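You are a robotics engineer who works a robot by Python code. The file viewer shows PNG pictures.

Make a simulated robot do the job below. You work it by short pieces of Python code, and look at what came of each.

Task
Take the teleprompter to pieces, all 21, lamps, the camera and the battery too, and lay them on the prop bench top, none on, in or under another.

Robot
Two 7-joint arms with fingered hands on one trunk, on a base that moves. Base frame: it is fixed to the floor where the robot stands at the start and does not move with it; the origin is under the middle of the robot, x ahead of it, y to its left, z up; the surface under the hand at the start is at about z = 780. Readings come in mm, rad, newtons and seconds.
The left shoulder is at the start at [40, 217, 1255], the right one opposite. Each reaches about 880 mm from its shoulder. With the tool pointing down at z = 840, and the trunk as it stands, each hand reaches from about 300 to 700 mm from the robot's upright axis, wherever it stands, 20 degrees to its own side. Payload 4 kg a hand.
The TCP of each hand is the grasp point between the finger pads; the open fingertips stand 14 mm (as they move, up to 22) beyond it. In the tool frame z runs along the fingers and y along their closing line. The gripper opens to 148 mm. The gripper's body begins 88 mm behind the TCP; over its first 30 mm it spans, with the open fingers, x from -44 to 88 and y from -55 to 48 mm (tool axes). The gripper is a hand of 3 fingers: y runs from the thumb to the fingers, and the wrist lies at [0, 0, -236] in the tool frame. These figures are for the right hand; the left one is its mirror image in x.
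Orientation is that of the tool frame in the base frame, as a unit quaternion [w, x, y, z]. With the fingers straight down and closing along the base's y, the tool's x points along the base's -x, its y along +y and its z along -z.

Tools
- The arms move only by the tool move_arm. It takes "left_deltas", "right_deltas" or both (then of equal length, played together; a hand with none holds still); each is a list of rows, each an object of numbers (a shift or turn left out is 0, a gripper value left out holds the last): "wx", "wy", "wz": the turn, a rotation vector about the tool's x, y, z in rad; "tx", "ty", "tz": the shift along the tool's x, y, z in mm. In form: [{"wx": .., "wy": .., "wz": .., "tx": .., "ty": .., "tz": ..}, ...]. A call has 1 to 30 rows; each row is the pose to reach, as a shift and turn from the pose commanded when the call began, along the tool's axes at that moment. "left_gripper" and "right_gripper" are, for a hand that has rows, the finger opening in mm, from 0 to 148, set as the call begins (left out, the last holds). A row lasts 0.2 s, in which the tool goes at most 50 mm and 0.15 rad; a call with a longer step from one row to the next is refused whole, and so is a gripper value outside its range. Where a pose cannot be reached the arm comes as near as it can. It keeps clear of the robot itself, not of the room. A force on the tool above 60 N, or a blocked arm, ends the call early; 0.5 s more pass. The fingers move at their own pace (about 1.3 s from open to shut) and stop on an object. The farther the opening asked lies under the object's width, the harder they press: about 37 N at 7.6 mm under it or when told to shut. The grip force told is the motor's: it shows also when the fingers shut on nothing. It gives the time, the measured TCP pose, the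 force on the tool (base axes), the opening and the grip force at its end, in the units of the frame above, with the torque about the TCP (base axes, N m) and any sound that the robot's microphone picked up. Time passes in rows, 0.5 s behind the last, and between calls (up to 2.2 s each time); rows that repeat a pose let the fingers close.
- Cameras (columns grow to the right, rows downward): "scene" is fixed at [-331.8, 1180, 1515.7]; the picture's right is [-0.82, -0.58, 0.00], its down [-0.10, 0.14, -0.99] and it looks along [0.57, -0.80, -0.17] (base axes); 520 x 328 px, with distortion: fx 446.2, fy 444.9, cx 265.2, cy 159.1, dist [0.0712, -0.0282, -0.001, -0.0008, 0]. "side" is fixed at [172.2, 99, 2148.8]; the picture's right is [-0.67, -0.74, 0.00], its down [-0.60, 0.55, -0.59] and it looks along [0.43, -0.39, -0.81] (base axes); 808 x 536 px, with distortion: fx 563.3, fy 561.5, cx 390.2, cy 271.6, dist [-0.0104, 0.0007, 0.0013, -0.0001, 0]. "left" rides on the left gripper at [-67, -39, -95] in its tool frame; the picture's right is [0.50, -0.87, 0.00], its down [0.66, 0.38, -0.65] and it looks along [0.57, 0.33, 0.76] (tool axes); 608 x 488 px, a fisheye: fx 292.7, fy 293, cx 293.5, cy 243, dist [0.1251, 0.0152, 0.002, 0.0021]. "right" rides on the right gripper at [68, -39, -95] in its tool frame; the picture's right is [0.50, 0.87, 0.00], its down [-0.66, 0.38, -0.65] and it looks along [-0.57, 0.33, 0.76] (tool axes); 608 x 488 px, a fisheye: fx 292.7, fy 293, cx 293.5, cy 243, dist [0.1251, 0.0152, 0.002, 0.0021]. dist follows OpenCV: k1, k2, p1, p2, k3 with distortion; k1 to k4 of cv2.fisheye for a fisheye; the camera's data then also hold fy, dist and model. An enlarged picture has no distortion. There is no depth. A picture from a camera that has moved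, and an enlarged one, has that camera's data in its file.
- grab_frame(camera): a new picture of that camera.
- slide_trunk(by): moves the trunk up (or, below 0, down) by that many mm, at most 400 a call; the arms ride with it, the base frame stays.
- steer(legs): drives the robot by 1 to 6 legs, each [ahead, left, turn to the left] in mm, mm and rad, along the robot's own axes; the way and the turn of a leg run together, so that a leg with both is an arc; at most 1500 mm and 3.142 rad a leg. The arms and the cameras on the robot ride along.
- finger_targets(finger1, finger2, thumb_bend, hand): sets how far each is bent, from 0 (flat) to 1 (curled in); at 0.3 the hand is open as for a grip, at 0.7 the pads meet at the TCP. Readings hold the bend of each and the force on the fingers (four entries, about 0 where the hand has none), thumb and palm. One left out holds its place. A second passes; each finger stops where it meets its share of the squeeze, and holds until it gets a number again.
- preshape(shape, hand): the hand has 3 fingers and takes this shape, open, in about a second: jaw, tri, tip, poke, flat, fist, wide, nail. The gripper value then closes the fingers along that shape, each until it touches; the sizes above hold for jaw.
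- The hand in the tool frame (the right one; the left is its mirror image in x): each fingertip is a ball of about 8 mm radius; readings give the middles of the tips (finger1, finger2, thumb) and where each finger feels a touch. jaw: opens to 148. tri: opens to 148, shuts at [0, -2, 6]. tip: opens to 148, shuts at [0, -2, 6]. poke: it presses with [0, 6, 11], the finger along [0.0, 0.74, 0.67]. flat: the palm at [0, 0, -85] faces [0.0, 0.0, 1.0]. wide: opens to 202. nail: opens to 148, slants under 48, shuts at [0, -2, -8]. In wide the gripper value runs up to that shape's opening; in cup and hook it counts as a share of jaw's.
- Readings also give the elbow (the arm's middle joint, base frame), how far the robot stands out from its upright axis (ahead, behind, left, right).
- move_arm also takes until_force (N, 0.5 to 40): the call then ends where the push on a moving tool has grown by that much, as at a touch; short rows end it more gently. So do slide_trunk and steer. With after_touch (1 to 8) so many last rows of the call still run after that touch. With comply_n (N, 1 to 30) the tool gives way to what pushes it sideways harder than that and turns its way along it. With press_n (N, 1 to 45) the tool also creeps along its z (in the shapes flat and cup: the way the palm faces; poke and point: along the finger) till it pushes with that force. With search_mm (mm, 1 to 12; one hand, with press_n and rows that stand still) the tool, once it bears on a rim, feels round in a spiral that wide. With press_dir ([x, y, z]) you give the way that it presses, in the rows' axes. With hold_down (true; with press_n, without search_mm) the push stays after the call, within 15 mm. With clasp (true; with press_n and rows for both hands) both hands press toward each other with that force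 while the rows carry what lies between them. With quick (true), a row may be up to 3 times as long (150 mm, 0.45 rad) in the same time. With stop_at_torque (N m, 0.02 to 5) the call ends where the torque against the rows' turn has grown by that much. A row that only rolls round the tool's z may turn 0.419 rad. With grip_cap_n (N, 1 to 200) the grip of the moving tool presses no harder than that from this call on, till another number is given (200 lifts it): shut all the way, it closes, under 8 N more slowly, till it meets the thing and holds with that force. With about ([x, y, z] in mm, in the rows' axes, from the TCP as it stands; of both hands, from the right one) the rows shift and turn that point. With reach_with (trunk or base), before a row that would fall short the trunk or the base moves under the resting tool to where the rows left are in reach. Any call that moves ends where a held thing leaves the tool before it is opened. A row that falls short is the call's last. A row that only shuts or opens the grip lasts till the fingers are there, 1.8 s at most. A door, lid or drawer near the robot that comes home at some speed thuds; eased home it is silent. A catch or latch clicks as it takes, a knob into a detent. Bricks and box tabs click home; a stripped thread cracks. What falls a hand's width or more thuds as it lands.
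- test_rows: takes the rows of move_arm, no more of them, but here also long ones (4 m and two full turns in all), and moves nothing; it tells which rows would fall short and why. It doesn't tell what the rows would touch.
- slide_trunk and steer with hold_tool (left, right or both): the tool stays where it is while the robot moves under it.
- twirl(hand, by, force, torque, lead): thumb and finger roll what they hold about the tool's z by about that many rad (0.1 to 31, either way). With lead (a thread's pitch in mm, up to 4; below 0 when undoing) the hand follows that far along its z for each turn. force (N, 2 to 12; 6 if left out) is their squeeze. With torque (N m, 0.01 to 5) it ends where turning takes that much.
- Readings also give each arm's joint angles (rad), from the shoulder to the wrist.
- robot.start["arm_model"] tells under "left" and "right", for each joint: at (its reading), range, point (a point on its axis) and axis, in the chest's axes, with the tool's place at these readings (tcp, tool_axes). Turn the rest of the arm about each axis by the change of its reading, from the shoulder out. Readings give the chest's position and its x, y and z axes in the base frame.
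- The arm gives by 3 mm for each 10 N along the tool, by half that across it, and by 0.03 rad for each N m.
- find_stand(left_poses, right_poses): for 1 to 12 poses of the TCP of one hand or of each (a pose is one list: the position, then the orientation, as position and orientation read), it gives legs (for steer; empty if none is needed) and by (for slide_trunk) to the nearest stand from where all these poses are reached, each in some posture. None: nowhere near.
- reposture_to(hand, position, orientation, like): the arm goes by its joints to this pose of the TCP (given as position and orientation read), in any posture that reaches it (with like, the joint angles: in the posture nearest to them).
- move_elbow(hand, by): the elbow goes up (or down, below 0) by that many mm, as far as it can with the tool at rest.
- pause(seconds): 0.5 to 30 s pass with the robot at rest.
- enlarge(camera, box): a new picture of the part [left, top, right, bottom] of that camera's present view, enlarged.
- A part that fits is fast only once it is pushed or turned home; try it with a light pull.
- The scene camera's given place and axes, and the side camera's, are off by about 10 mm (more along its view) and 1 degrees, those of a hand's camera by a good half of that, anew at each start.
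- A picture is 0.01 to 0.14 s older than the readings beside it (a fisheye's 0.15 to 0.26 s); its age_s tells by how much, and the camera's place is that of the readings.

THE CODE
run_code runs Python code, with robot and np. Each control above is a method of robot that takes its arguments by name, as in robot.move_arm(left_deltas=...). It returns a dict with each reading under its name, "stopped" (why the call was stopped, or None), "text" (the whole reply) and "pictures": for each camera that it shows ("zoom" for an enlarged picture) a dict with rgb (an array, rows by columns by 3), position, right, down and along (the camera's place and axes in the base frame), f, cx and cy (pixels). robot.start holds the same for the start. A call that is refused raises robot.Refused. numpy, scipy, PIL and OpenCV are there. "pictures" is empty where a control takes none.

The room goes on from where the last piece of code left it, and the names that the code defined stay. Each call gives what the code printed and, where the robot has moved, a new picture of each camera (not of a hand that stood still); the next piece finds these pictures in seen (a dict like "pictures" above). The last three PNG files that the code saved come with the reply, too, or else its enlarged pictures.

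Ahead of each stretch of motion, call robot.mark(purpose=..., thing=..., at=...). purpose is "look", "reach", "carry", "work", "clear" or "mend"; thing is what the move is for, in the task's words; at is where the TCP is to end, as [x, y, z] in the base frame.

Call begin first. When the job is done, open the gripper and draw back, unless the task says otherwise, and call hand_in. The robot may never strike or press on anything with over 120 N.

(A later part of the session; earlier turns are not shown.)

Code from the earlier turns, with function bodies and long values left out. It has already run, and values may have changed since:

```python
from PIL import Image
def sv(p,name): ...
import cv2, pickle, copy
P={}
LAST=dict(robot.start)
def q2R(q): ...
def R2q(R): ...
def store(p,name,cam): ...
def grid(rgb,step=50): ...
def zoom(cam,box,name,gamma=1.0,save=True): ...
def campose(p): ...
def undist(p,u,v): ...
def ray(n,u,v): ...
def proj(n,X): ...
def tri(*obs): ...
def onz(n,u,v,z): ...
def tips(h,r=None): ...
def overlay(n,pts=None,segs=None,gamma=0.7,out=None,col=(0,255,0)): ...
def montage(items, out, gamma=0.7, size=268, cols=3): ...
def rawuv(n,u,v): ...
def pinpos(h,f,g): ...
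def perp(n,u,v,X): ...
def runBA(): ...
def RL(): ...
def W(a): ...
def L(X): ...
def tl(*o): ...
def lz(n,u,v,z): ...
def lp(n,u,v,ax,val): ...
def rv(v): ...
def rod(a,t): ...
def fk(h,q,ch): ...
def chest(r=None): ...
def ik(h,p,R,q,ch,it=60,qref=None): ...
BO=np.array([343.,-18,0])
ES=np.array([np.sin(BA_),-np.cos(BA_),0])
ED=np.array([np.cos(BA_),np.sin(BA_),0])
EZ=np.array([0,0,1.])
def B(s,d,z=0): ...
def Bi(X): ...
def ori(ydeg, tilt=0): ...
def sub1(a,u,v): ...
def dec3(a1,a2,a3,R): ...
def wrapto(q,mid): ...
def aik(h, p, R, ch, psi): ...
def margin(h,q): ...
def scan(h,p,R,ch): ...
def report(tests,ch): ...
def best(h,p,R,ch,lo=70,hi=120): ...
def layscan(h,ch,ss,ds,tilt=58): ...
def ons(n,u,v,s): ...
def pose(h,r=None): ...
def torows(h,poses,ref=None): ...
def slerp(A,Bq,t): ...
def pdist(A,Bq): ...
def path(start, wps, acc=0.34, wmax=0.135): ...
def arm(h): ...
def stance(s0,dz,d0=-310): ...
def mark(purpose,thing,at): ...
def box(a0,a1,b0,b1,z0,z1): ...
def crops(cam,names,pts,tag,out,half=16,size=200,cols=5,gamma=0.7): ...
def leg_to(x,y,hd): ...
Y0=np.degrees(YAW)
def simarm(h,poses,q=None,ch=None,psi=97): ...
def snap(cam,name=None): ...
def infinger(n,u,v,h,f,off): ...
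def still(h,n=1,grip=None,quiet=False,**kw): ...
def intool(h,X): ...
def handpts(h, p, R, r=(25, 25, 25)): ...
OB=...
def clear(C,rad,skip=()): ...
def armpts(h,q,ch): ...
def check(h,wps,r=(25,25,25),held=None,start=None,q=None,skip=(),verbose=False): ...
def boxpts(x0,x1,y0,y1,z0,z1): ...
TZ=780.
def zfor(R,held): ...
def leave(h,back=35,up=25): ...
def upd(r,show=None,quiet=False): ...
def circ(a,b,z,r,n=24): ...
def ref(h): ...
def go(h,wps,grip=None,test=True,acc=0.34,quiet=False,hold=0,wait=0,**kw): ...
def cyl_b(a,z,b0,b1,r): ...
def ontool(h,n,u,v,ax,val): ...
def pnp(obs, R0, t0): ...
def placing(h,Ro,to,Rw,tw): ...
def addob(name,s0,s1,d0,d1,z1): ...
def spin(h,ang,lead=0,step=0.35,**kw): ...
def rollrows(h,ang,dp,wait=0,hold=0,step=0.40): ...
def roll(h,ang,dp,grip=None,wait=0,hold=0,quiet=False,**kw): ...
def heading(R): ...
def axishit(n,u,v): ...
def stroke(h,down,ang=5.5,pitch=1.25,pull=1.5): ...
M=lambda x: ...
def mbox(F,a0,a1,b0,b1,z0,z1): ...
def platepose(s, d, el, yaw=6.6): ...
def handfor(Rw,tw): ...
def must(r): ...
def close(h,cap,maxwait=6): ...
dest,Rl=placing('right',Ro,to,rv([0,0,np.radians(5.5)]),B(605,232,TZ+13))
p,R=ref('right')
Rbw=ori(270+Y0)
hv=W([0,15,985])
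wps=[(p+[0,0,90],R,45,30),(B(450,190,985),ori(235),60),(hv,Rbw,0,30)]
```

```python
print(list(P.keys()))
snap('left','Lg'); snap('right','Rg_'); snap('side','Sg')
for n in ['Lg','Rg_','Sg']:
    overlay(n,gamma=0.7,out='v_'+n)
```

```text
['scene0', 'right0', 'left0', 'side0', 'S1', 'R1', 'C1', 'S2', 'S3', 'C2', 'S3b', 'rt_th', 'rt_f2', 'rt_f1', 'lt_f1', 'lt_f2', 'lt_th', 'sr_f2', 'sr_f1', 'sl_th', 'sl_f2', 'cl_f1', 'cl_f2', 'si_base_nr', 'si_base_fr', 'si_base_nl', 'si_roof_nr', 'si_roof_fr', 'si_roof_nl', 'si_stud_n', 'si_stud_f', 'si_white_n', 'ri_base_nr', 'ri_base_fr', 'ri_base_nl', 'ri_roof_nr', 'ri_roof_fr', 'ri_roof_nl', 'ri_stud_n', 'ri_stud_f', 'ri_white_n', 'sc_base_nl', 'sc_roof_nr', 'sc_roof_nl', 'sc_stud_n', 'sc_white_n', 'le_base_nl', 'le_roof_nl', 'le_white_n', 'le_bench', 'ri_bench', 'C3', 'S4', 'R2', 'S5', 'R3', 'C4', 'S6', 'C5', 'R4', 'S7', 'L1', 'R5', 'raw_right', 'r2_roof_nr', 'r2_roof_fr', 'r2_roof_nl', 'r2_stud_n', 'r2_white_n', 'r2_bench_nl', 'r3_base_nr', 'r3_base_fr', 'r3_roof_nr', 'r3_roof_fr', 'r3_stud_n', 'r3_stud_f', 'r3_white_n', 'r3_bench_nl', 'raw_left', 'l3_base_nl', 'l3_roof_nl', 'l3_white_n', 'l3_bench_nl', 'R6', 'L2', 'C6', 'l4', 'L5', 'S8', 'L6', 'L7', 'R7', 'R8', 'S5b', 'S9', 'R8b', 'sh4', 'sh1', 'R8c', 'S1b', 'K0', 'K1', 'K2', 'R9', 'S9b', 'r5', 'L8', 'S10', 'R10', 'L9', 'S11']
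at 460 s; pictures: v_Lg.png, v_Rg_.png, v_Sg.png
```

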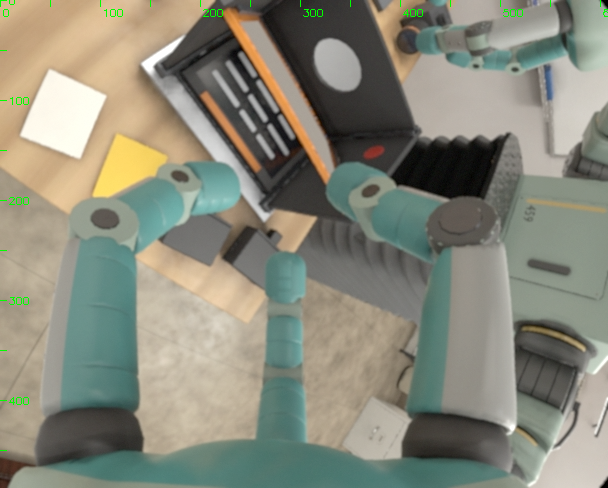

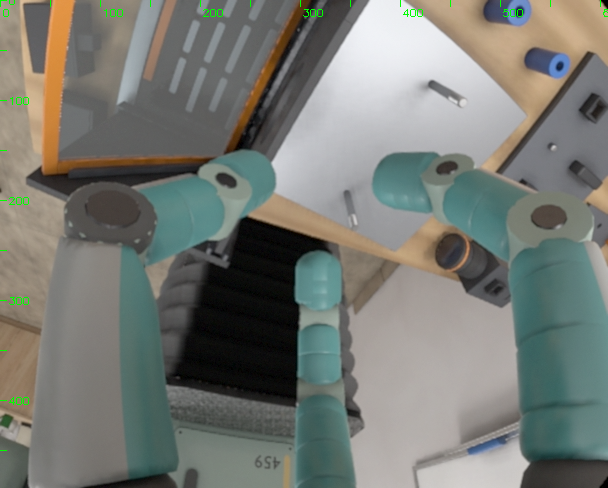

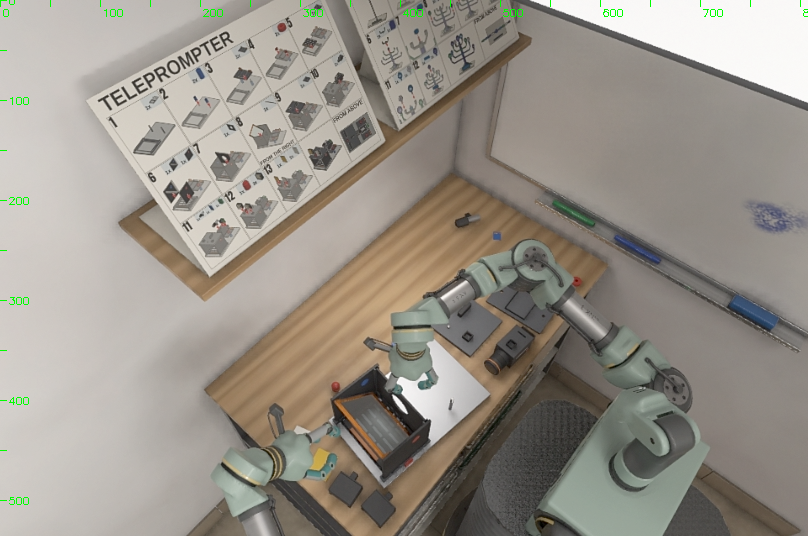

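```python
zoom('side',[320,355,450,485],'S12',0.7)
zoom('left',[130,0,430,240],'L10',0.7)
zoom('right',[10,0,330,256],'R11',0.7)
```

```text
at 460 s; pictures: S12.png, L10.png, R11.png
```

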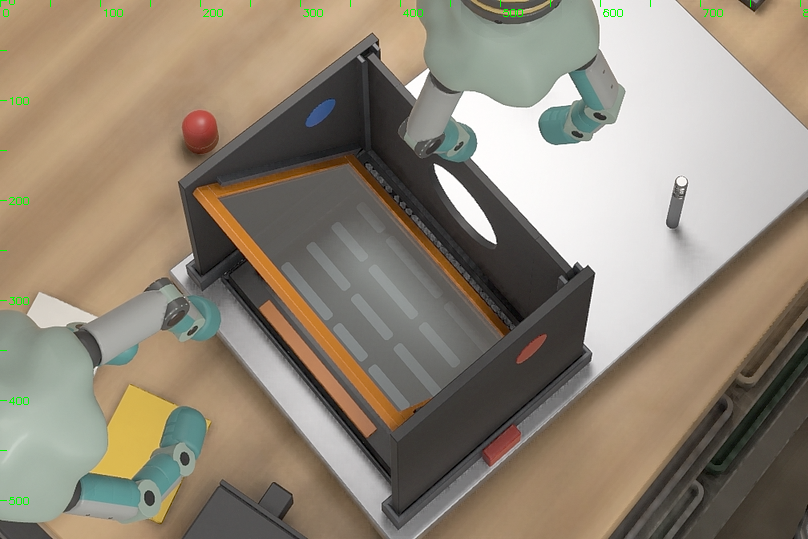

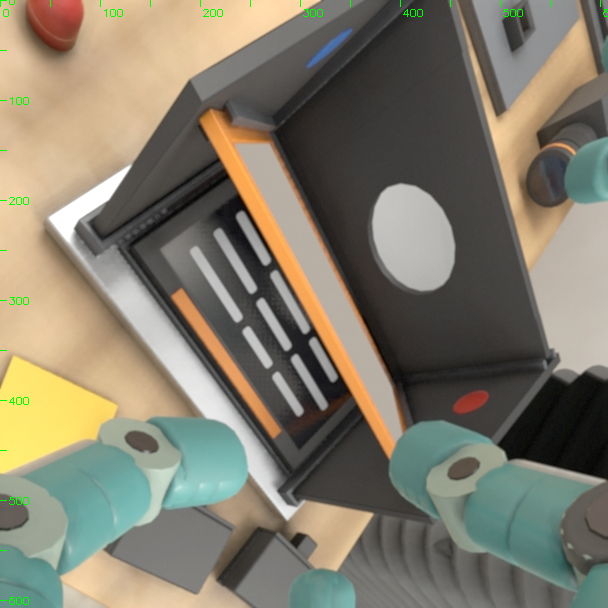

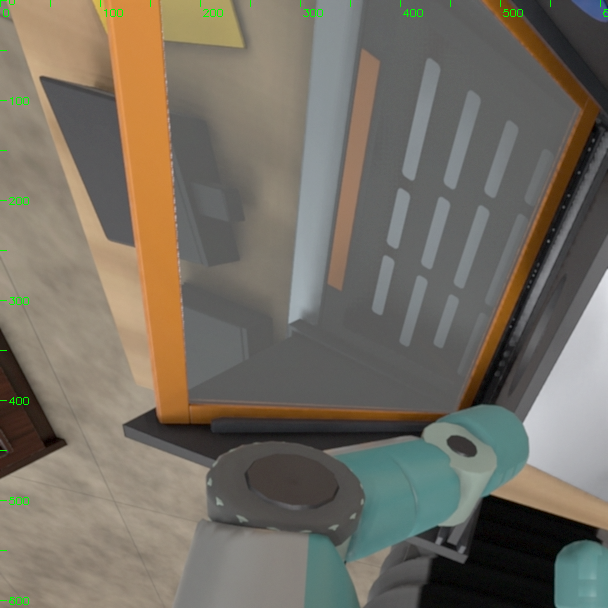

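```python
np.set_printoptions(precision=1,suppress=True)
print('far top upper', tl(('S12',202,186),('L10',212,110),('S10',219,221)))
print('far top lower', tl(('S12',194,192),('L10',199,119),('S10',213,226),('L8',186,70)))
print('near top upper', tl(('R11',162,423),('S11',510,432)))
print('far bottom', tl(('S12',354,154),('L10',271,133),('R11',595,100)))
print('far bottom', tl(('S10',366,187),('S11',450,42),('R10',477,32),('L8',252,82)))
print('wall far front top outer', tl(('S12',179,183),('L10',191,80)))
print('wall near front top', tl(('S12',392,434),('R11',124,425)))
print('wall near rear top', tl(('S12',594,272),('L10',558,355)))
```

```text
far top upper (array([ 88.7, 157.3, 922.3]), array([0.4, 1.7, 1.4]))
far top lower (array([ 89.3, 162. , 920.7]), array([0.5, 1.1, 1.4, 0.7]))
near top upper (array([-84.5, 160.5, 929.8]), array([1., 1.]))
far bottom (array([ 82.9,  58.8, 828.7]), array([3.3, 1.6, 2.4]))
far bottom (array([ 83.4,  56.3, 824.7]), array([1.8, 1.2, 2.3, 1. ]))
wall far front top outer (array([ 94.9, 167.7, 934.3]), array([1.5, 1.5]))
wall near front top (array([-88.1, 167.6, 935.6]), array([0.8, 0.8]))
wall near rear top (array([-90.3,  25.6, 931.7]), array([1.9, 1.9]))
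at 460 s; pictures: none, as the robot has not moved
```

```python
def glassF(a,b,z,ang):
    t=np.radians(ang); ex=np.array([1,0,0.]); eu=np.array([0,np.cos(t),np.sin(t)]); en=np.cross(ex,eu)
    return np.array([a,b,z]),np.c_[ex,eu,en]
def gsegs(a,b,z,ang,hw,ln,th):
    o,R=glassF(a,b,z,ang)
    c=np.array([[x,u,n] for x in(-hw,hw) for u in(-ln,0) for n in(-th/2,th/2)],float); c=W(o+c@R.T)
    return [(c[i],c[j]) for i in range(8) for j in range(i+1,8) if bin(i^j).count('1')==1]
sg=gsegs(1.5,161,923,45,86,145,5)
for n in ['S12','L10','R11']: overlay(n,segs=sg,out='o_'+n)
```

```text
at 460 s; pictures: o_S12.png, o_L10.png, o_R11.png
```

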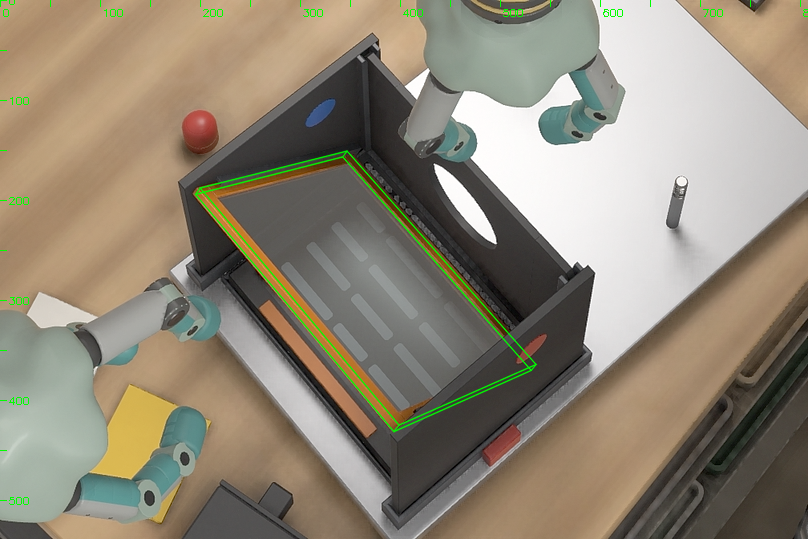

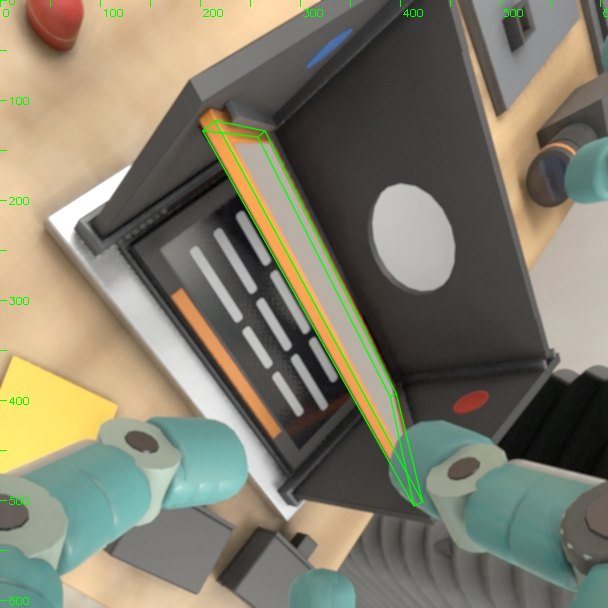

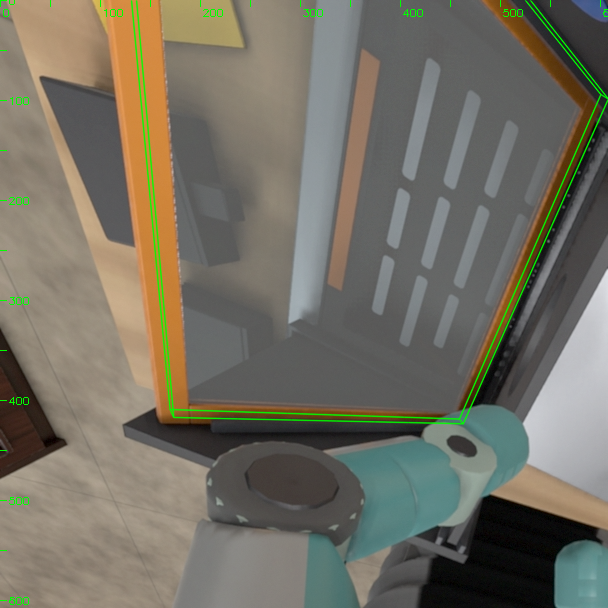

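```python
def topview(n,out,s0=-40,s1=1120,d0=-40,d1=660,z=780,sc=1.0,gamma=0.8):
    S,D=np.meshgrid(np.arange(s0,s1,1/sc),np.arange(d1,d0,-1/sc))
    X=BO+S[...,None]*ES+D[...,None]*ED+z*EZ
    uv=proj(n,X.reshape(-1,3)).reshape(S.shape+(2,)).astype(np.float32)
    im=cv2.remap(np.asarray(P[n]['rgb']).astype(np.uint8),uv[...,0],uv[...,1],cv2.INTER_CUBIC)
    im=(255*(im/255.)**gamma).astype(np.uint8).copy()
    for s in range(0,1101,100):
        u=int((s-s0)*sc); cv2.line(im,(u,0),(u,im.shape[0]),(0,200,0),1); cv2.putText(im,str(s),(u+2,12),0,0.4,(0,100,0),1)
    for d in range(0,601,100):
        v=int((d1-d)*sc); cv2.line(im,(0,v),(im.shape[1],v),(0,200,0),1); cv2.putText(im,str(d),(2,v-2),0,0.4,(0,100,0),1)
    Image.fromarray(im).save(out+'.png')
zoom('side',[190,150,630,536],'S13',save=False)
topview('S13','top')
```

```text
at 460 s; pictures: top.png
```

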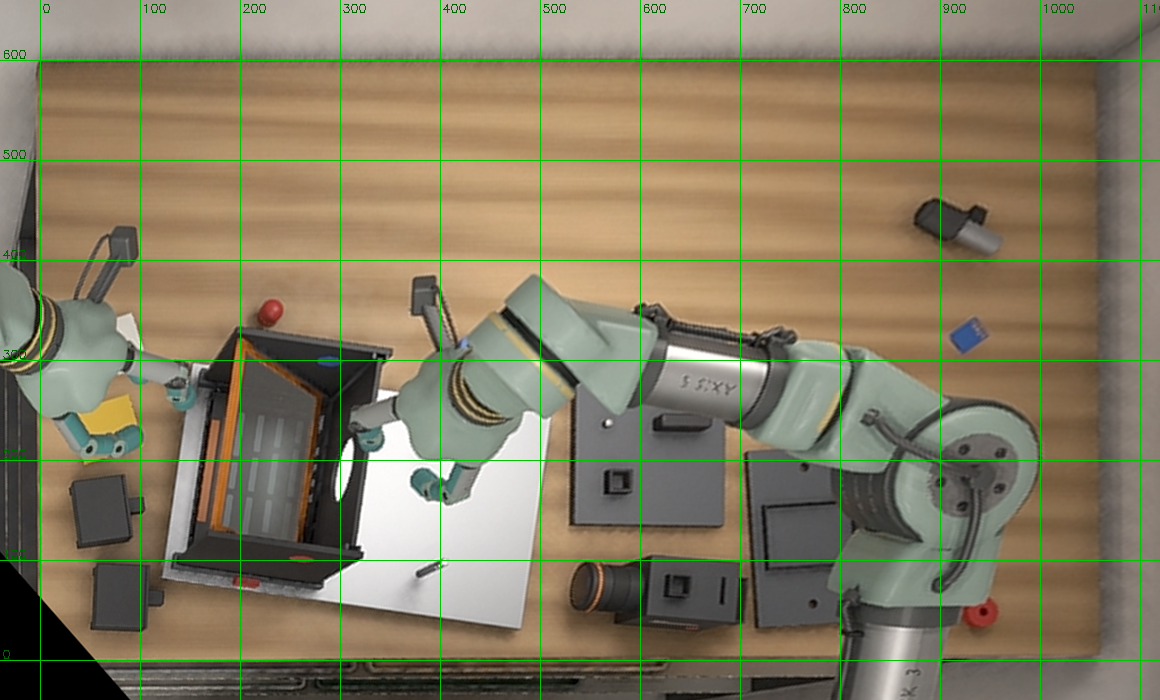

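```python
p,R=pose('left')
def toolpt(n,u,v,zt,h='left'):
    p,R=pose(h); c,d=ray(n,u,v); c=(c-p)@R; d=d@R; return c+d*(zt-c[2])/d[2]
top=(W([0,161,924])-p)@R; print('top in tool',top)
for uv in [(212,110),(199,119),(388,457),(295,290)]: print(uv,toolpt('L10',*uv,top[2]))
for ln in (145,155):
    for uv in [(271,133),(402,398)]: print(ln,uv,toolpt('L10',*uv,top[2]+ln))
zoom('left',[200,0,360,200],'L11',0.7)
```

```text
top in tool [ -2.4  -8.8 111.4]
(212, 110) [-92.  -11.5 111.4]
(199, 119) [-92.4  -6.5 111.4]
(388, 457) [ 49.   -6.5 111.4]
(295, 290) [-35.4  -6.6 111.4]
145 (271, 133) [-86.7 -12.9 256.4]
145 (402, 398) [ 88.1 -13.2 256.4]
155 (271, 133) [-87.3 -12.1 266.4]
155 (402, 398) [ 92.4 -12.3 266.4]
at 460 s; pictures: L11.png
```

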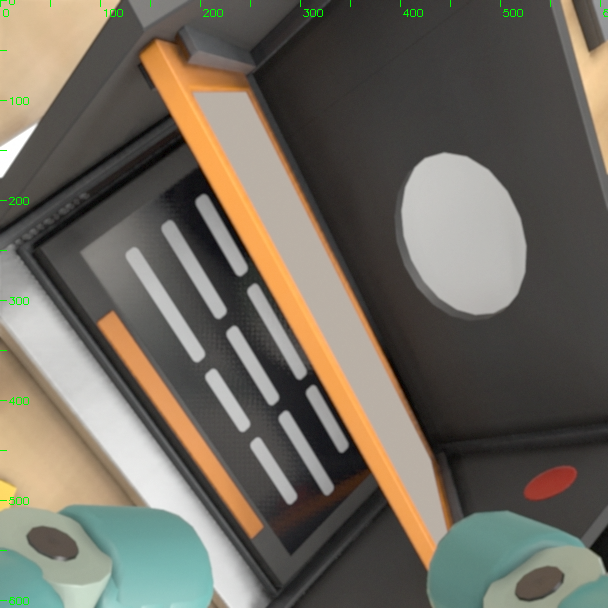

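```python
p,R=pose('left'); Rg=ori(90+Y0,45)
pg=p+R@np.array([-2,-6,125.]); print(L(pg))
pmid=pg-Rg[:,2]*45
check('left',[(pmid,Rg,25),(pg,Rg,0,18)],r=(29,29,29),skip=('hood',))
mark('reach','glass',pg)
must(go('left',[(pmid,Rg,25),(pg,Rg,0,18)]))
must(close('left',22))
print(LAST['left_force'],LAST['left_torque'] if 'left_torque' in LAST else '')
```

```text
[ -0.3 153.3 912.4]
6 rows; {}
 unreachable 0 min margin 0.91 min|q6| 1.62 max q2 0.99 max step 0.1 end [1.32, 0.92, -1.2, 1.61, -1.52, 1.62, -1.57]
t=461.9 left loc [ -1.2 153.  911.3] bench [160.5 181.6] F [-0.4, -0.1, -0.1] open 42.5 grip 0.1 ff [0.0, 0.0, 0.0] stop None
t=463.9 left loc [ -2.2 152.5 912.1] bench [160.8 180.5] F [0.1, -0.44, 0.14] open 1.0 grip 22.1 ff [0.1, 0.0, 20.9] stop None
  extra {'left_touch': [None, None, [-0.1, -3.8, 6.0]]}
  tips [[-5.0, 3.8, 4.9], [5.0, 4.4, 4.8], [0.2, -8.1, 5.3]]
[0.9, -1.6, 0.4] [-0.01, 0.0, -0.02]
at 464 s; pictures: scene, left, side
```

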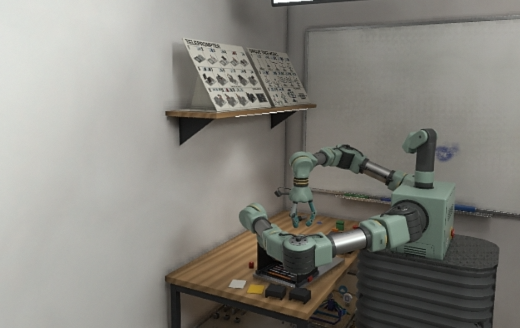

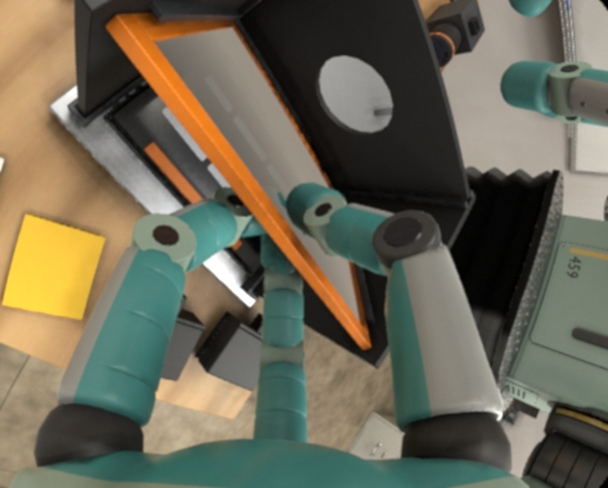

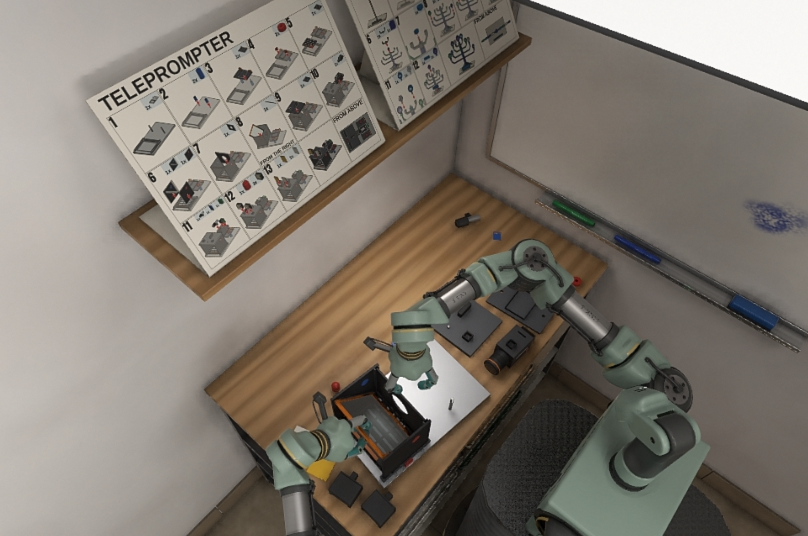

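```python
p0,R0=pose('left'); ez=Rg[:,2]
mark('work','glass',p0-ez*180)
r=must(go('left',[(p0-ez*20,Rg,0,5)],until_force=14))
print(LAST['left_force'],LAST['left_torque'])
if np.linalg.norm(LAST['left_force'])<8:
    r=must(go('left',[(p0-ez*180,Rg,0,22)],acc=0.2))
    print(LAST['left_force'],LAST['left_torque'],LAST['left_fingertips'])
    zoom('side',[260,330,460,500],'S14',0.7)
```

```text
t=465.3 left loc [ -2.1 163.6 924.6] bench [149.9 182.2] F [2.3, -4.3, -0.5] open 0.7 grip 22.1 ff [0.0, 0.0, 22.5] stop None
  extra {'left_touch': [None, None, [0.0, -4.6, 6.0]]}
[2.3, -4.3, -0.5] [-0.03, 0.0, 0.03]
t=468.5 left loc [  -4.8  282.  1038.6] bench [ 32.3 196.8] F [-0.9, -0.1, -0.5] open 0.8 grip 22.1 ff [0.1, 0.1, 20.8] stop None
  extra {'left_touch': [None, None, [0.3, -3.4, 5.6]]}
[-0.9, -0.1, -0.5] [0.04, -0.02, 0.0] [[-5.0, 3.8, 4.9], [5.0, 4.4, 4.8], [0.2, -8.1, 5.3]]
at 468 s; pictures: scene, left, side, S14.png
```

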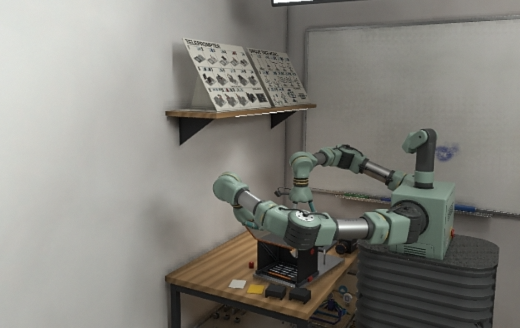

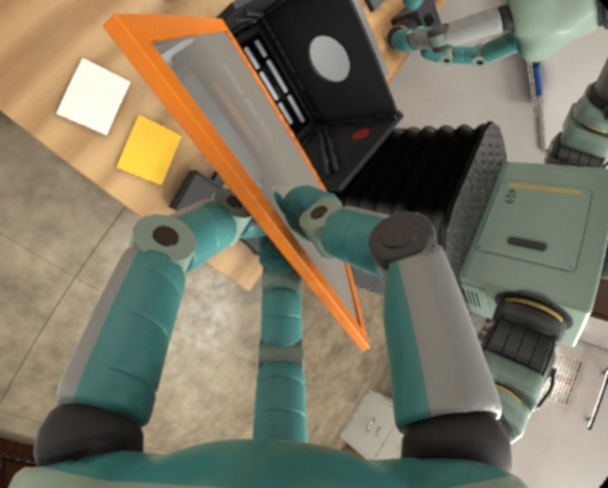

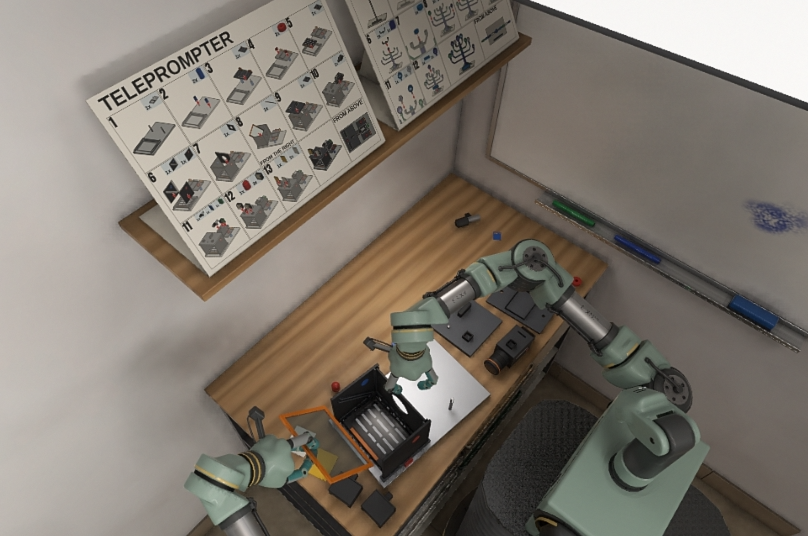

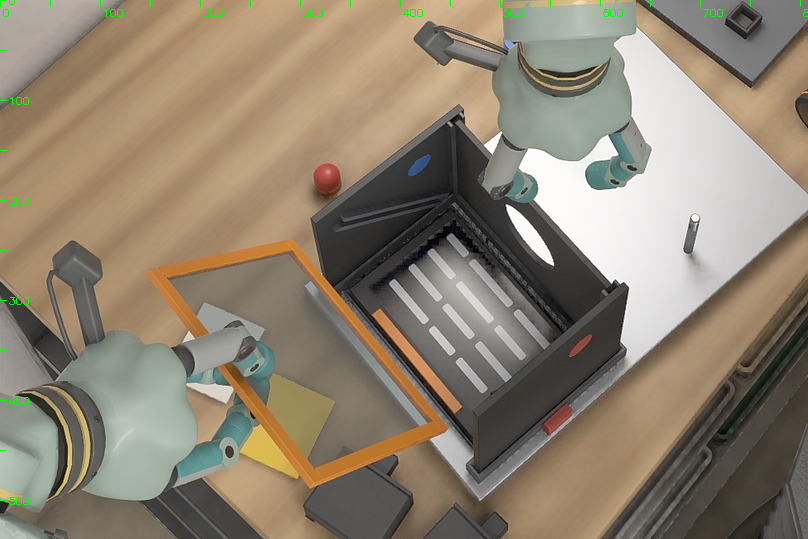

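```python
snap('left','L12')
p,R=pose('left')
for nm,o in dict(ft=[('L12',112,15),('S14',153,268)],fb=[('L12',221,18),('S14',294,240)],nt=[('L12',368,347),('S14',315,481)],nb=[('L12',345,262),('S14',446,425)]).items():
    X,e=tri(*o); print(nm,(X-p)@R,e)
for uv,z in [((112,15),-14),((368,347),-14),((221,18),136)]: print(toolpt('L12',*uv,z))
```

```text
ft [-94.5  -1.7  -9. ] [0.5 0.5]
fb [-91.7   0.9 134.6] [1.5 1.5]
nt [ 82.5  -6.2 -15.7] [0.1 0.1]
nb [ 97.5 -11.2  84.5] [18.7 18.7]
[-93.3  -4.3 -14. ]
[ 85.5  -5.5 -14. ]
[-93.1   0.4 136. ]
at 468 s; pictures: none, as the robot has not moved
```

```python
def layplan(E,hd,tilt,far,Lp,ov=18,opening=56,gap=2.,rho=8.):
    # E: bench point of the far edge (under the TCP's line); far: (y,z) of the far lower edge in the tool frame
    R=ori(186.6+hd,tilt); f=R[:,2].copy(); f[2]=0; f/=np.linalg.norm(f)
    E=B(E[0],E[1],TZ); ptouch=E-R@np.array([0,far[0],far[1]])
    gam=np.radians(90-tilt-13); tip=R@np.array([0,(opening/2+8)/2,6]); out=[]
    u=lambda a:-f*np.cos(a)+EZ*np.sin(a); n=lambda a:f*np.sin(a)+EZ*np.cos(a)
    def tc(a): b=max(a,gam); return E+Lp*u(a)-ov*u(b)-rho*n(b)
    from scipy.optimize import brentq
    aend=brentq(lambda a:tc(a)[2]-(TZ+9.5+gap),0,1)
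    a0=np.radians(90-tilt-10)
    arc=[tc(a)-tip for a in np.linspace(a0,aend,4)]
    return R,f,ptouch,arc,np.degrees(aend)
heldG=boxpts(-94,84,-5,6,-13,136)
Rl,fl,pt,arc,ae=layplan((122,548),0,42,(5.5,135),148)
print(Bi(pt),[Bi(a) for a in arc],ae, Bi(pt+heldG[[0,3,-4,-1]]@Rl.T))
p,R=pose('left')
w1=(B(45,270,1062),ori(115,44),60); w2=(B(112,450,1010),ori(178,42),60); 
wps=[w1,w2,(pt+EZ*30,Rl,20),(pt,Rl,0,12)]
check('left',wps,r=(8,8,8),held=heldG)
wl=[(a,Rl,10,12) for a in arc[:-1]]+[(arc[-1],Rl,4,9),(arc[-1]-fl*28,Rl,6,8),(arc[-1]-fl*38+EZ*50,Rl,0,30)]
check('left',wl,r=(36,36,36),start=(pt,Rl))
```

```text
[122.  461.8 884. ] [array([122. , 450. , 870.2]), array([122. , 438.1, 851.4]), array([122. , 428.5, 830.3]), array([122. , 422.3, 808. ])] 11.054374534464865 [[ 28.  456.8 897. ]
 [ 28.  556.5 786.3]
 [206.  448.6 889.7]
 [206.  548.3 778.9]]
18 rows; {'held-hood': (16, 2), 'held-table': (0, 17)}
 unreachable 0 min margin 0.53 min|q6| 1.05 max q2 0.98 max step 0.25 end [1.59, 0.5, -1.71, 1.16, -2.33, 1.07, 0.58]
14 rows; {'hand-hood': (-10, 10), 'hand-table': (2, 8), 'arm-hood': (-5, 10)}
 unreachable 0 min margin 0.24 min|q6| 1.05 max q2 0.67 max step 0.05 end [1.56, 0.67, -1.73, 1.59, -2.59, 1.2, 0.83]
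at 468 s; pictures: none, as the robot has not moved
```

```python
for hd,tilt,E in [(-12,40,(142,552)),(-15,38,(148,550)),(-10,36,(138,555)),(-20,42,(156,545))]:
    Rl,fl,pt,arc,ae=layplan(E,hd,tilt,(5.5,135),148)
    side=Rl[:,0]; Ew=B(*E,TZ)
    print(hd,tilt,'corners',[Bi(Ew+side*x-fl*l)[:2].round().tolist() for x in(-94,84) for l in(0,148)])
    wps=[(B(45,270,1065),ori(112,44),60),(B(108,440,1015),ori(186.6+hd-8,tilt),60),(pt+EZ*30,Rl,20),(pt,Rl,0,12)]
    e,q=check('left',wps,r=(8,8,8),held=heldG)
    wl=[(a,Rl,10,12) for a in arc[:-1]]+[(arc[-1],Rl,4,9),(arc[-1]-fl*26,Rl,6,8),(arc[-1]-fl*32+EZ*50,Rl,0,30)]
    check('left',wl,r=(36,36,36),start=(pt,Rl),q=q)
```

```text
-12 40 corners [[50.0, 572.0], [19.0, 427.0], [224.0, 535.0], [193.0, 390.0]]
16 rows; {'held-hood': (17, 1), 'held-table': (0, 15), 'held-wall': (30, 14)}
 unreachable 0 min margin 0.71 min|q6| 0.96 max q2 0.98 max step 0.24 end [1.6, 0.49, -1.71, 1.02, -2.02, 0.96, 0.18]
15 rows; {'hand-hood': (22, 9), 'hand-table': (2, 9), 'arm-hood': (27, 9)}
 unreachable 0 min margin 0.54 min|q6| 0.88 max q2 0.71 max step 0.05 end [1.56, 0.71, -1.72, 1.46, -2.28, 0.99, 0.48]
-15 38 corners [[57.0, 574.0], [19.0, 431.0], [229.0, 528.0], [191.0, 385.0]]
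16 rows; {'held-hood': (17, 1), 'held-table': (0, 15), 'held-wall': (27, 14)}
 unreachable 0 min margin 0.71 min|q6| 0.99 max q2 0.98 max step 0.24 end [1.6, 0.46, -1.71, 0.93, -1.91, 0.99, 0.01]
15 rows; {'hand-table': (2, 9)}
 unreachable 0 min margin 0.66 min|q6| 0.88 max q2 0.71 max step 0.06 end [1.57, 0.71, -1.72, 1.42, -2.18, 0.99, 0.35]
-10 36 corners [[45.0, 571.0], [20.0, 426.0], [221.0, 540.0], [195.0, 395.0]]
17 rows; {'held-hood': (17, 1), 'held-table': (0, 16), 'held-wall': (30, 15)}
 unreachable 0 min margin 0.73 min|q6| 1.06 max q2 0.98 max step 0.24 end [1.61, 0.4, -1.71, 0.83, -1.94, 1.06, 0.04]
16 rows; {'hand-hood': (24, 10), 'hand-table': (2, 10), 'arm-hood': (29, 10)}
 unreachable 0 min margin 0.6 min|q6| 0.96 max q2 0.66 max step 0.07 end [1.58, 0.66, -1.72, 1.4, -2.23, 1.07, 0.43]
-20 42 corners [[68.0, 577.0], [17.0, 438.0], [235.0, 516.0], [184.0, 377.0]]
15 rows; {'held-hood': (17, 1), 'held-table': (0, 14), 'held-wall': (25, 13)}
 unreachable 0 min margin 0.73 min|q6| 0.86 max q2 0.98 max step 0.23 end [1.58, 0.54, -1.71, 1.06, -1.89, 0.86, 0.01]
14 rows; {'hand-table': (2, 8)}
 unreachable 0 min margin 0.71 min|q6| 0.76 max q2 0.76 max step 0.05 end [1.55, 0.76, -1.72, 1.44, -2.13, 0.86, 0.28]
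at 468 s; pictures: none, as the robot has not moved
```

```python
hd,tilt,E=-12,40,(148,548)
Rl,fl,pt,arc,ae=layplan(E,hd,tilt,(5.5,135),148)
wps=[(B(42,270,1068),ori(112,44),60),(B(110,440,1015),ori(186.6+hd-8,tilt),60),(pt+EZ*30,Rl,20),(pt,Rl,0,10)]
e,q=check('left',wps,r=(8,8,8),held=heldG)
wl=[(a,Rl,10,12) for a in arc[:-1]]+[(arc[-1],Rl,4,9),(arc[-1]-fl*26,Rl,6,8),(arc[-1]-fl*32+EZ*50,Rl,0,30)]
check('left',wl,r=(36,36,36),start=(pt,Rl),q=q)
mark('carry','glass',pt)
must(go('left',wps,acc=0.25))
print(LAST['left_force'],LAST['left_torque'],LAST['left_joint angles'],Bi(pose('left')[0]),Bi(pt))
zoom('side',[200,280,400,450],'S15',0.7)
```

```text
17 rows; {'held-hood': (18, 1), 'held-table': (0, 16)}
 unreachable 0 min margin 0.7 min|q6| 0.97 max q2 0.98 max step 0.24 end [1.6, 0.5, -1.71, 1.05, -2.04, 0.97, 0.21]
15 rows; {'hand-hood': (17, 9), 'hand-table': (2, 9), 'arm-hood': (22, 9)}
 unreachable 0 min margin 0.51 min|q6| 0.89 max q2 0.71 max step 0.05 end [1.57, 0.71, -1.72, 1.49, -2.31, 1.0, 0.51]
t=473.0 left loc [276.9 224.8 885.8] bench [129.9 467.2] F [-0.2, 1.1, -1.0] open 0.8 grip 22.3 ff [0.0, 0.0, 20.7] stop None
  extra {'left_touch': [None, None, [-0.6, -2.0, 4.9]]}
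[-0.2, 1.1, -1.0] [-0.01, 0.06, 0.02] [1.429, 0.504, -1.316, 1.08, -2.353, 1.196, 0.072] [129.9 467.2 885.8] [130.8 467.2 887. ]
at 473 s; pictures: scene, left, side, S15.png
```

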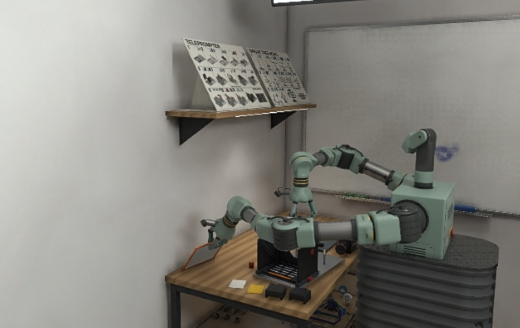

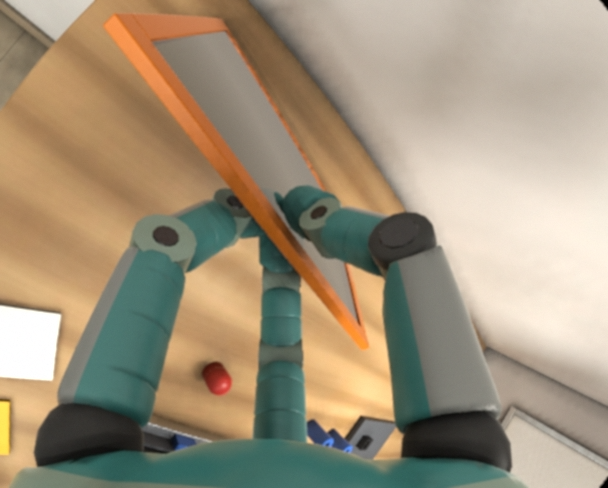

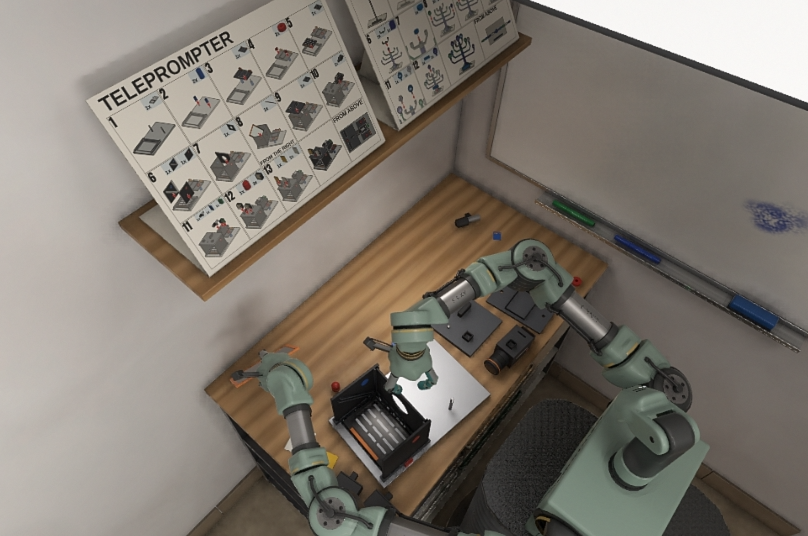

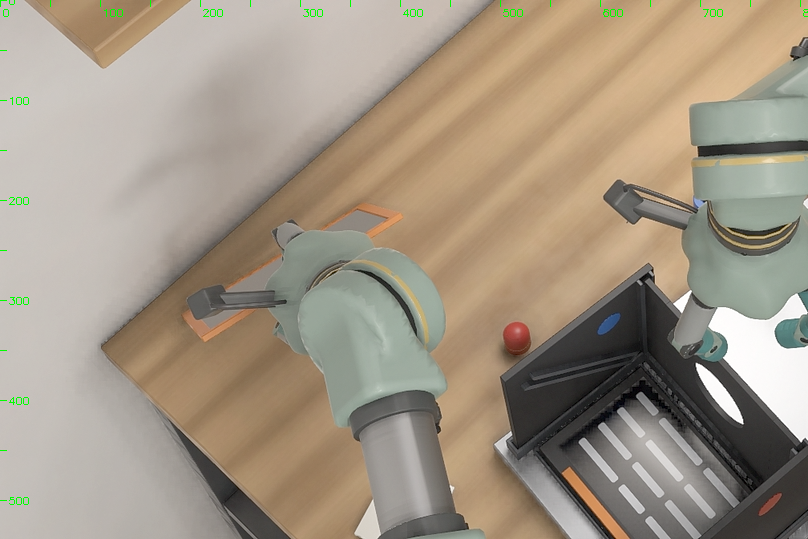

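```python
snap('left','L13')
X,e=tri(('L13',223,18),('S15',182,314)); print(Bi(X),e)
p,R=pose('left'); print(Bi(p+R@toolpt('L13',223,18,135)))
check('left',wl,r=(36,36,36))
```

```text
[ 59.1 562.5 797. ] [0.8 0.8]
[ 59.3 571.7 783. ]
15 rows; {'hand-hood': (17, 9), 'hand-table': (2, 9), 'arm-hood': (22, 9)}
 unreachable 0 min margin 0.31 min|q6| 1.13 max q2 0.69 max step 0.05 end [1.3, 0.69, -1.27, 1.48, -2.53, 1.28, 0.26]
at 473 s; pictures: none, as the robot has not moved
```

```python
zoom('scene',[165,210,265,300],'C7',0.7)
p,R=pose('left')
c=np.array([[x,y,z] for x in(-94,84) for y in (0,1) for z in(-13,135)],float); c[:,1]=np.where(c[:,2]>0,0.5,-4.5)+5*c[:,1]
cw=p+c@R.T; sg=[(cw[i],cw[j]) for i in range(8) for j in range(i+1,8) if bin(i^j).count('1')==1]
overlay('C7',segs=sg,out='oC7'); overlay('S15',segs=sg,out='oS15')
```

```text
at 473 s; pictures: C7.png, oC7.png, oS15.png
```

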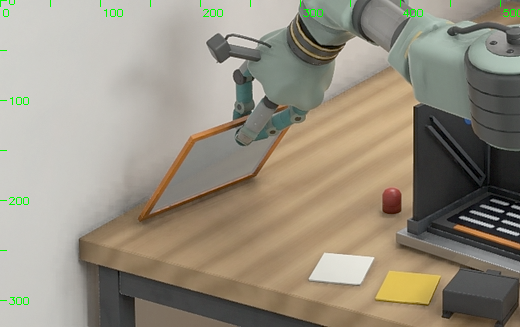

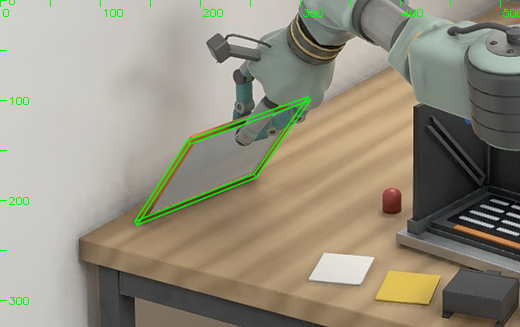

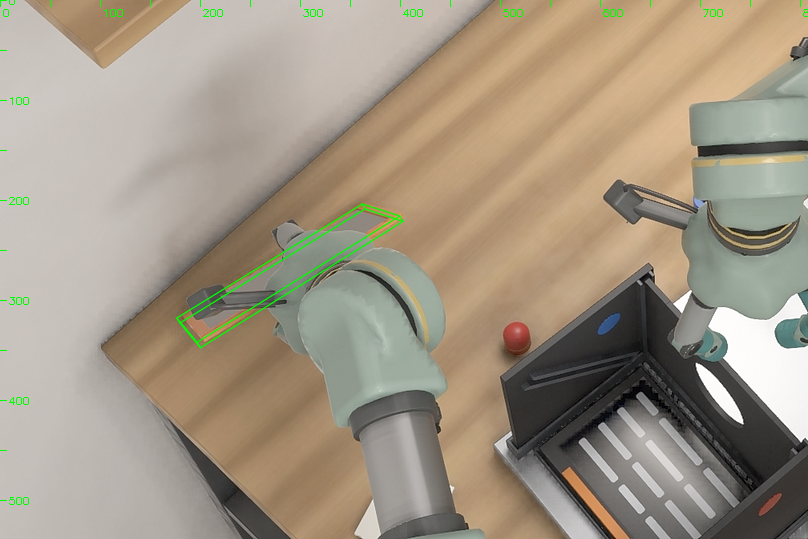

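```python
wl=[(a,Rl,10,12) for a in arc[:-1]]+[(arc[-1],Rl,4,9),(arc[-1]-fl*27,Rl,0,7)]
mark('carry','glass',arc[-1])
must(go('left',wl,grip=56,wait=1,acc=0.2))
print(LAST['left_force'],LAST['left_fingertips'],Bi(pose('left')[0]))
zoom('scene',[165,210,265,300],'C8',0.7)
```

```text
t=477.9 left loc [206.  227.8 807.8] bench [116.6 397.4] F [-0.2, -0.8, 0.2] open 56.8 grip 0.1 ff [0.0, 0.0, 0.0] stop None
[-0.2, -0.8, 0.2] [[-31.7, 17.5, 6.1], [31.5, 18.3, 5.3], [0.1, -35.6, 4.4]] [116.6 397.4 807.8]
at 478 s; pictures: scene, left, side, C8.png
```

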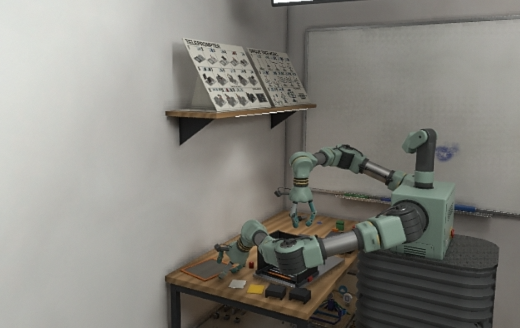

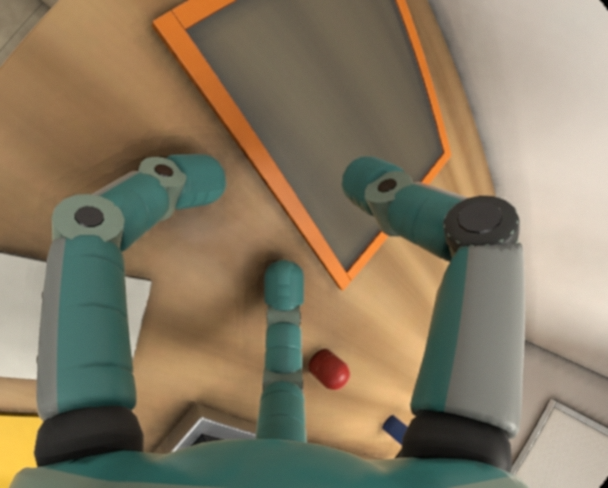

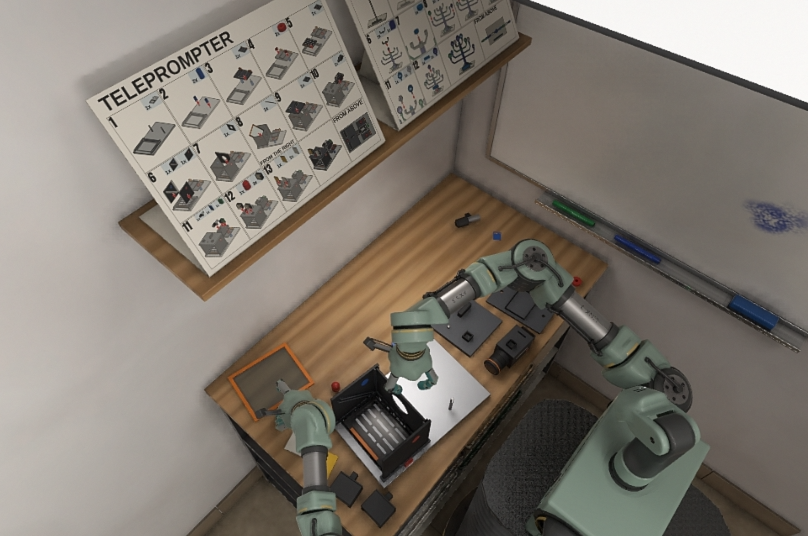

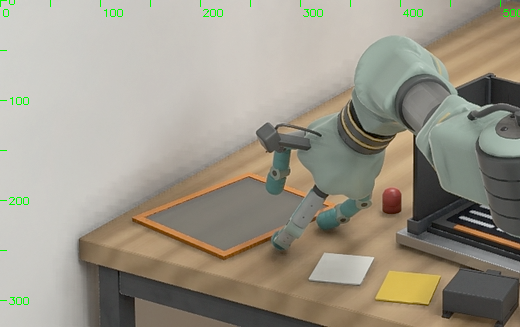

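```python
zoom('side',[320,355,450,485],'S16',0.6)
zoom('right',[130,0,420,290],'R12',0.55)
```

```text
at 478 s; pictures: S16.png, R12.png
```

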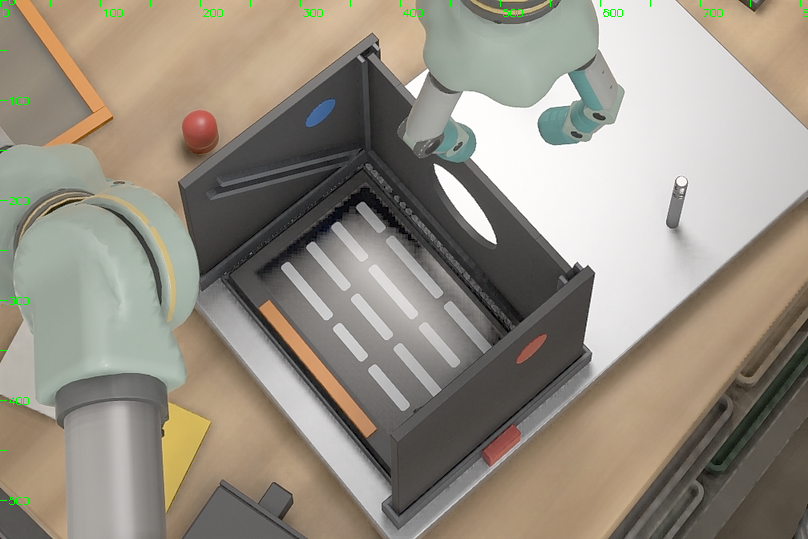

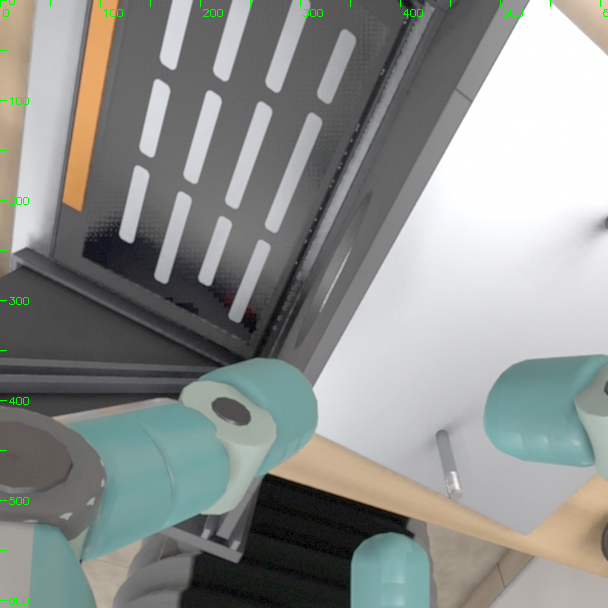

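```python
for z in (930,933,936):
    print(z,'R12 inner',lz('R12',457,89,z),lz('R12',301,365,z),'outer',lz('R12',473,101,z),lz('R12',315,383,z))
    print('   S16 inner',lz('S16',368,56,z),lz('S16',562,277,z),'outer',lz('S16',373,53,z),lz('S16',570,270,z))
    print('   L10 inner',lz('L10',449,10,z),lz('L10',543,352,z),'outer',lz('L10',459,10,z),lz('L10',549,348,z))
pts=[(437,165),(452,172),(475,200),(493,228),(495,246),(478,238),(455,212),(436,180)]
print(np.array([lp('S16',u,v,1,37) for u,v in pts]))
print(np.array([lp('L10',u,v,1,37) for u,v in [(400,184),(440,203),(457,255),(425,292),(385,270),(368,220)]]))
```

```text
930 R12 inner [ 61.   38.9 930. ] [-10.3  40.6 930. ] outer [ 61.2  34.7 930. ] [-13.2  34.5 930. ]
   S16 inner [ 86.6  38.3 930. ] [-82.3  41.6 930. ] outer [ 86.2  34.9 930. ] [-82.2  35.7 930. ]
   L10 inner [ 76.   33.4 930. ] [-80.2  34.1 930. ] outer [ 74.1  26.9 930. ] [-81.9  27.5 930. ]
933 R12 inner [ 60.8  39.3 933. ] [ -9.  41. 933.] outer [ 61.   35.2 933. ] [-11.9  35.  933. ]
   S16 inner [ 85.4  39.2 933. ] [-83.   42.5 933. ] outer [ 85.   35.8 933. ] [-82.9  36.6 933. ]
   L10 inner [ 75.7  38.  933. ] [-77.6  38.7 933. ] outer [ 73.9  31.6 933. ] [-79.3  32.2 933. ]
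936 R12 inner [ 60.6  39.7 936. ] [ -7.6  41.3 936. ] outer [ 60.7  35.7 936. ] [-10.5  35.4 936. ]
   S16 inner [ 84.3  40.1 936. ] [-83.7  43.4 936. ] outer [ 83.9  36.7 936. ] [-83.6  37.5 936. ]
   L10 inner [ 75.5  42.5 936. ] [-75.   43.3 936. ] outer [ 73.7  36.3 936. ] [-76.7  36.9 936. ]
[[ 26.6  37.  879.4]
 [ 13.5  37.  892.7]
 [ -6.6  37.  889. ]
 [-22.7  37.  877.7]
 [-25.4  37.  855.4]
 [-10.9  37.  839.7]
 [  9.7  37.  840.3]
 [ 27.2  37.  856.3]]
[[ 31.1  37.  878.5]
 [ 14.6  37.  898.6]
 [-12.6  37.  897.9]
 [-26.8  37.  866.7]
 [ -6.6  37.  843. ]
 [ 22.9  37.  846.7]]
at 478 s; pictures: none, as the robot has not moved
```

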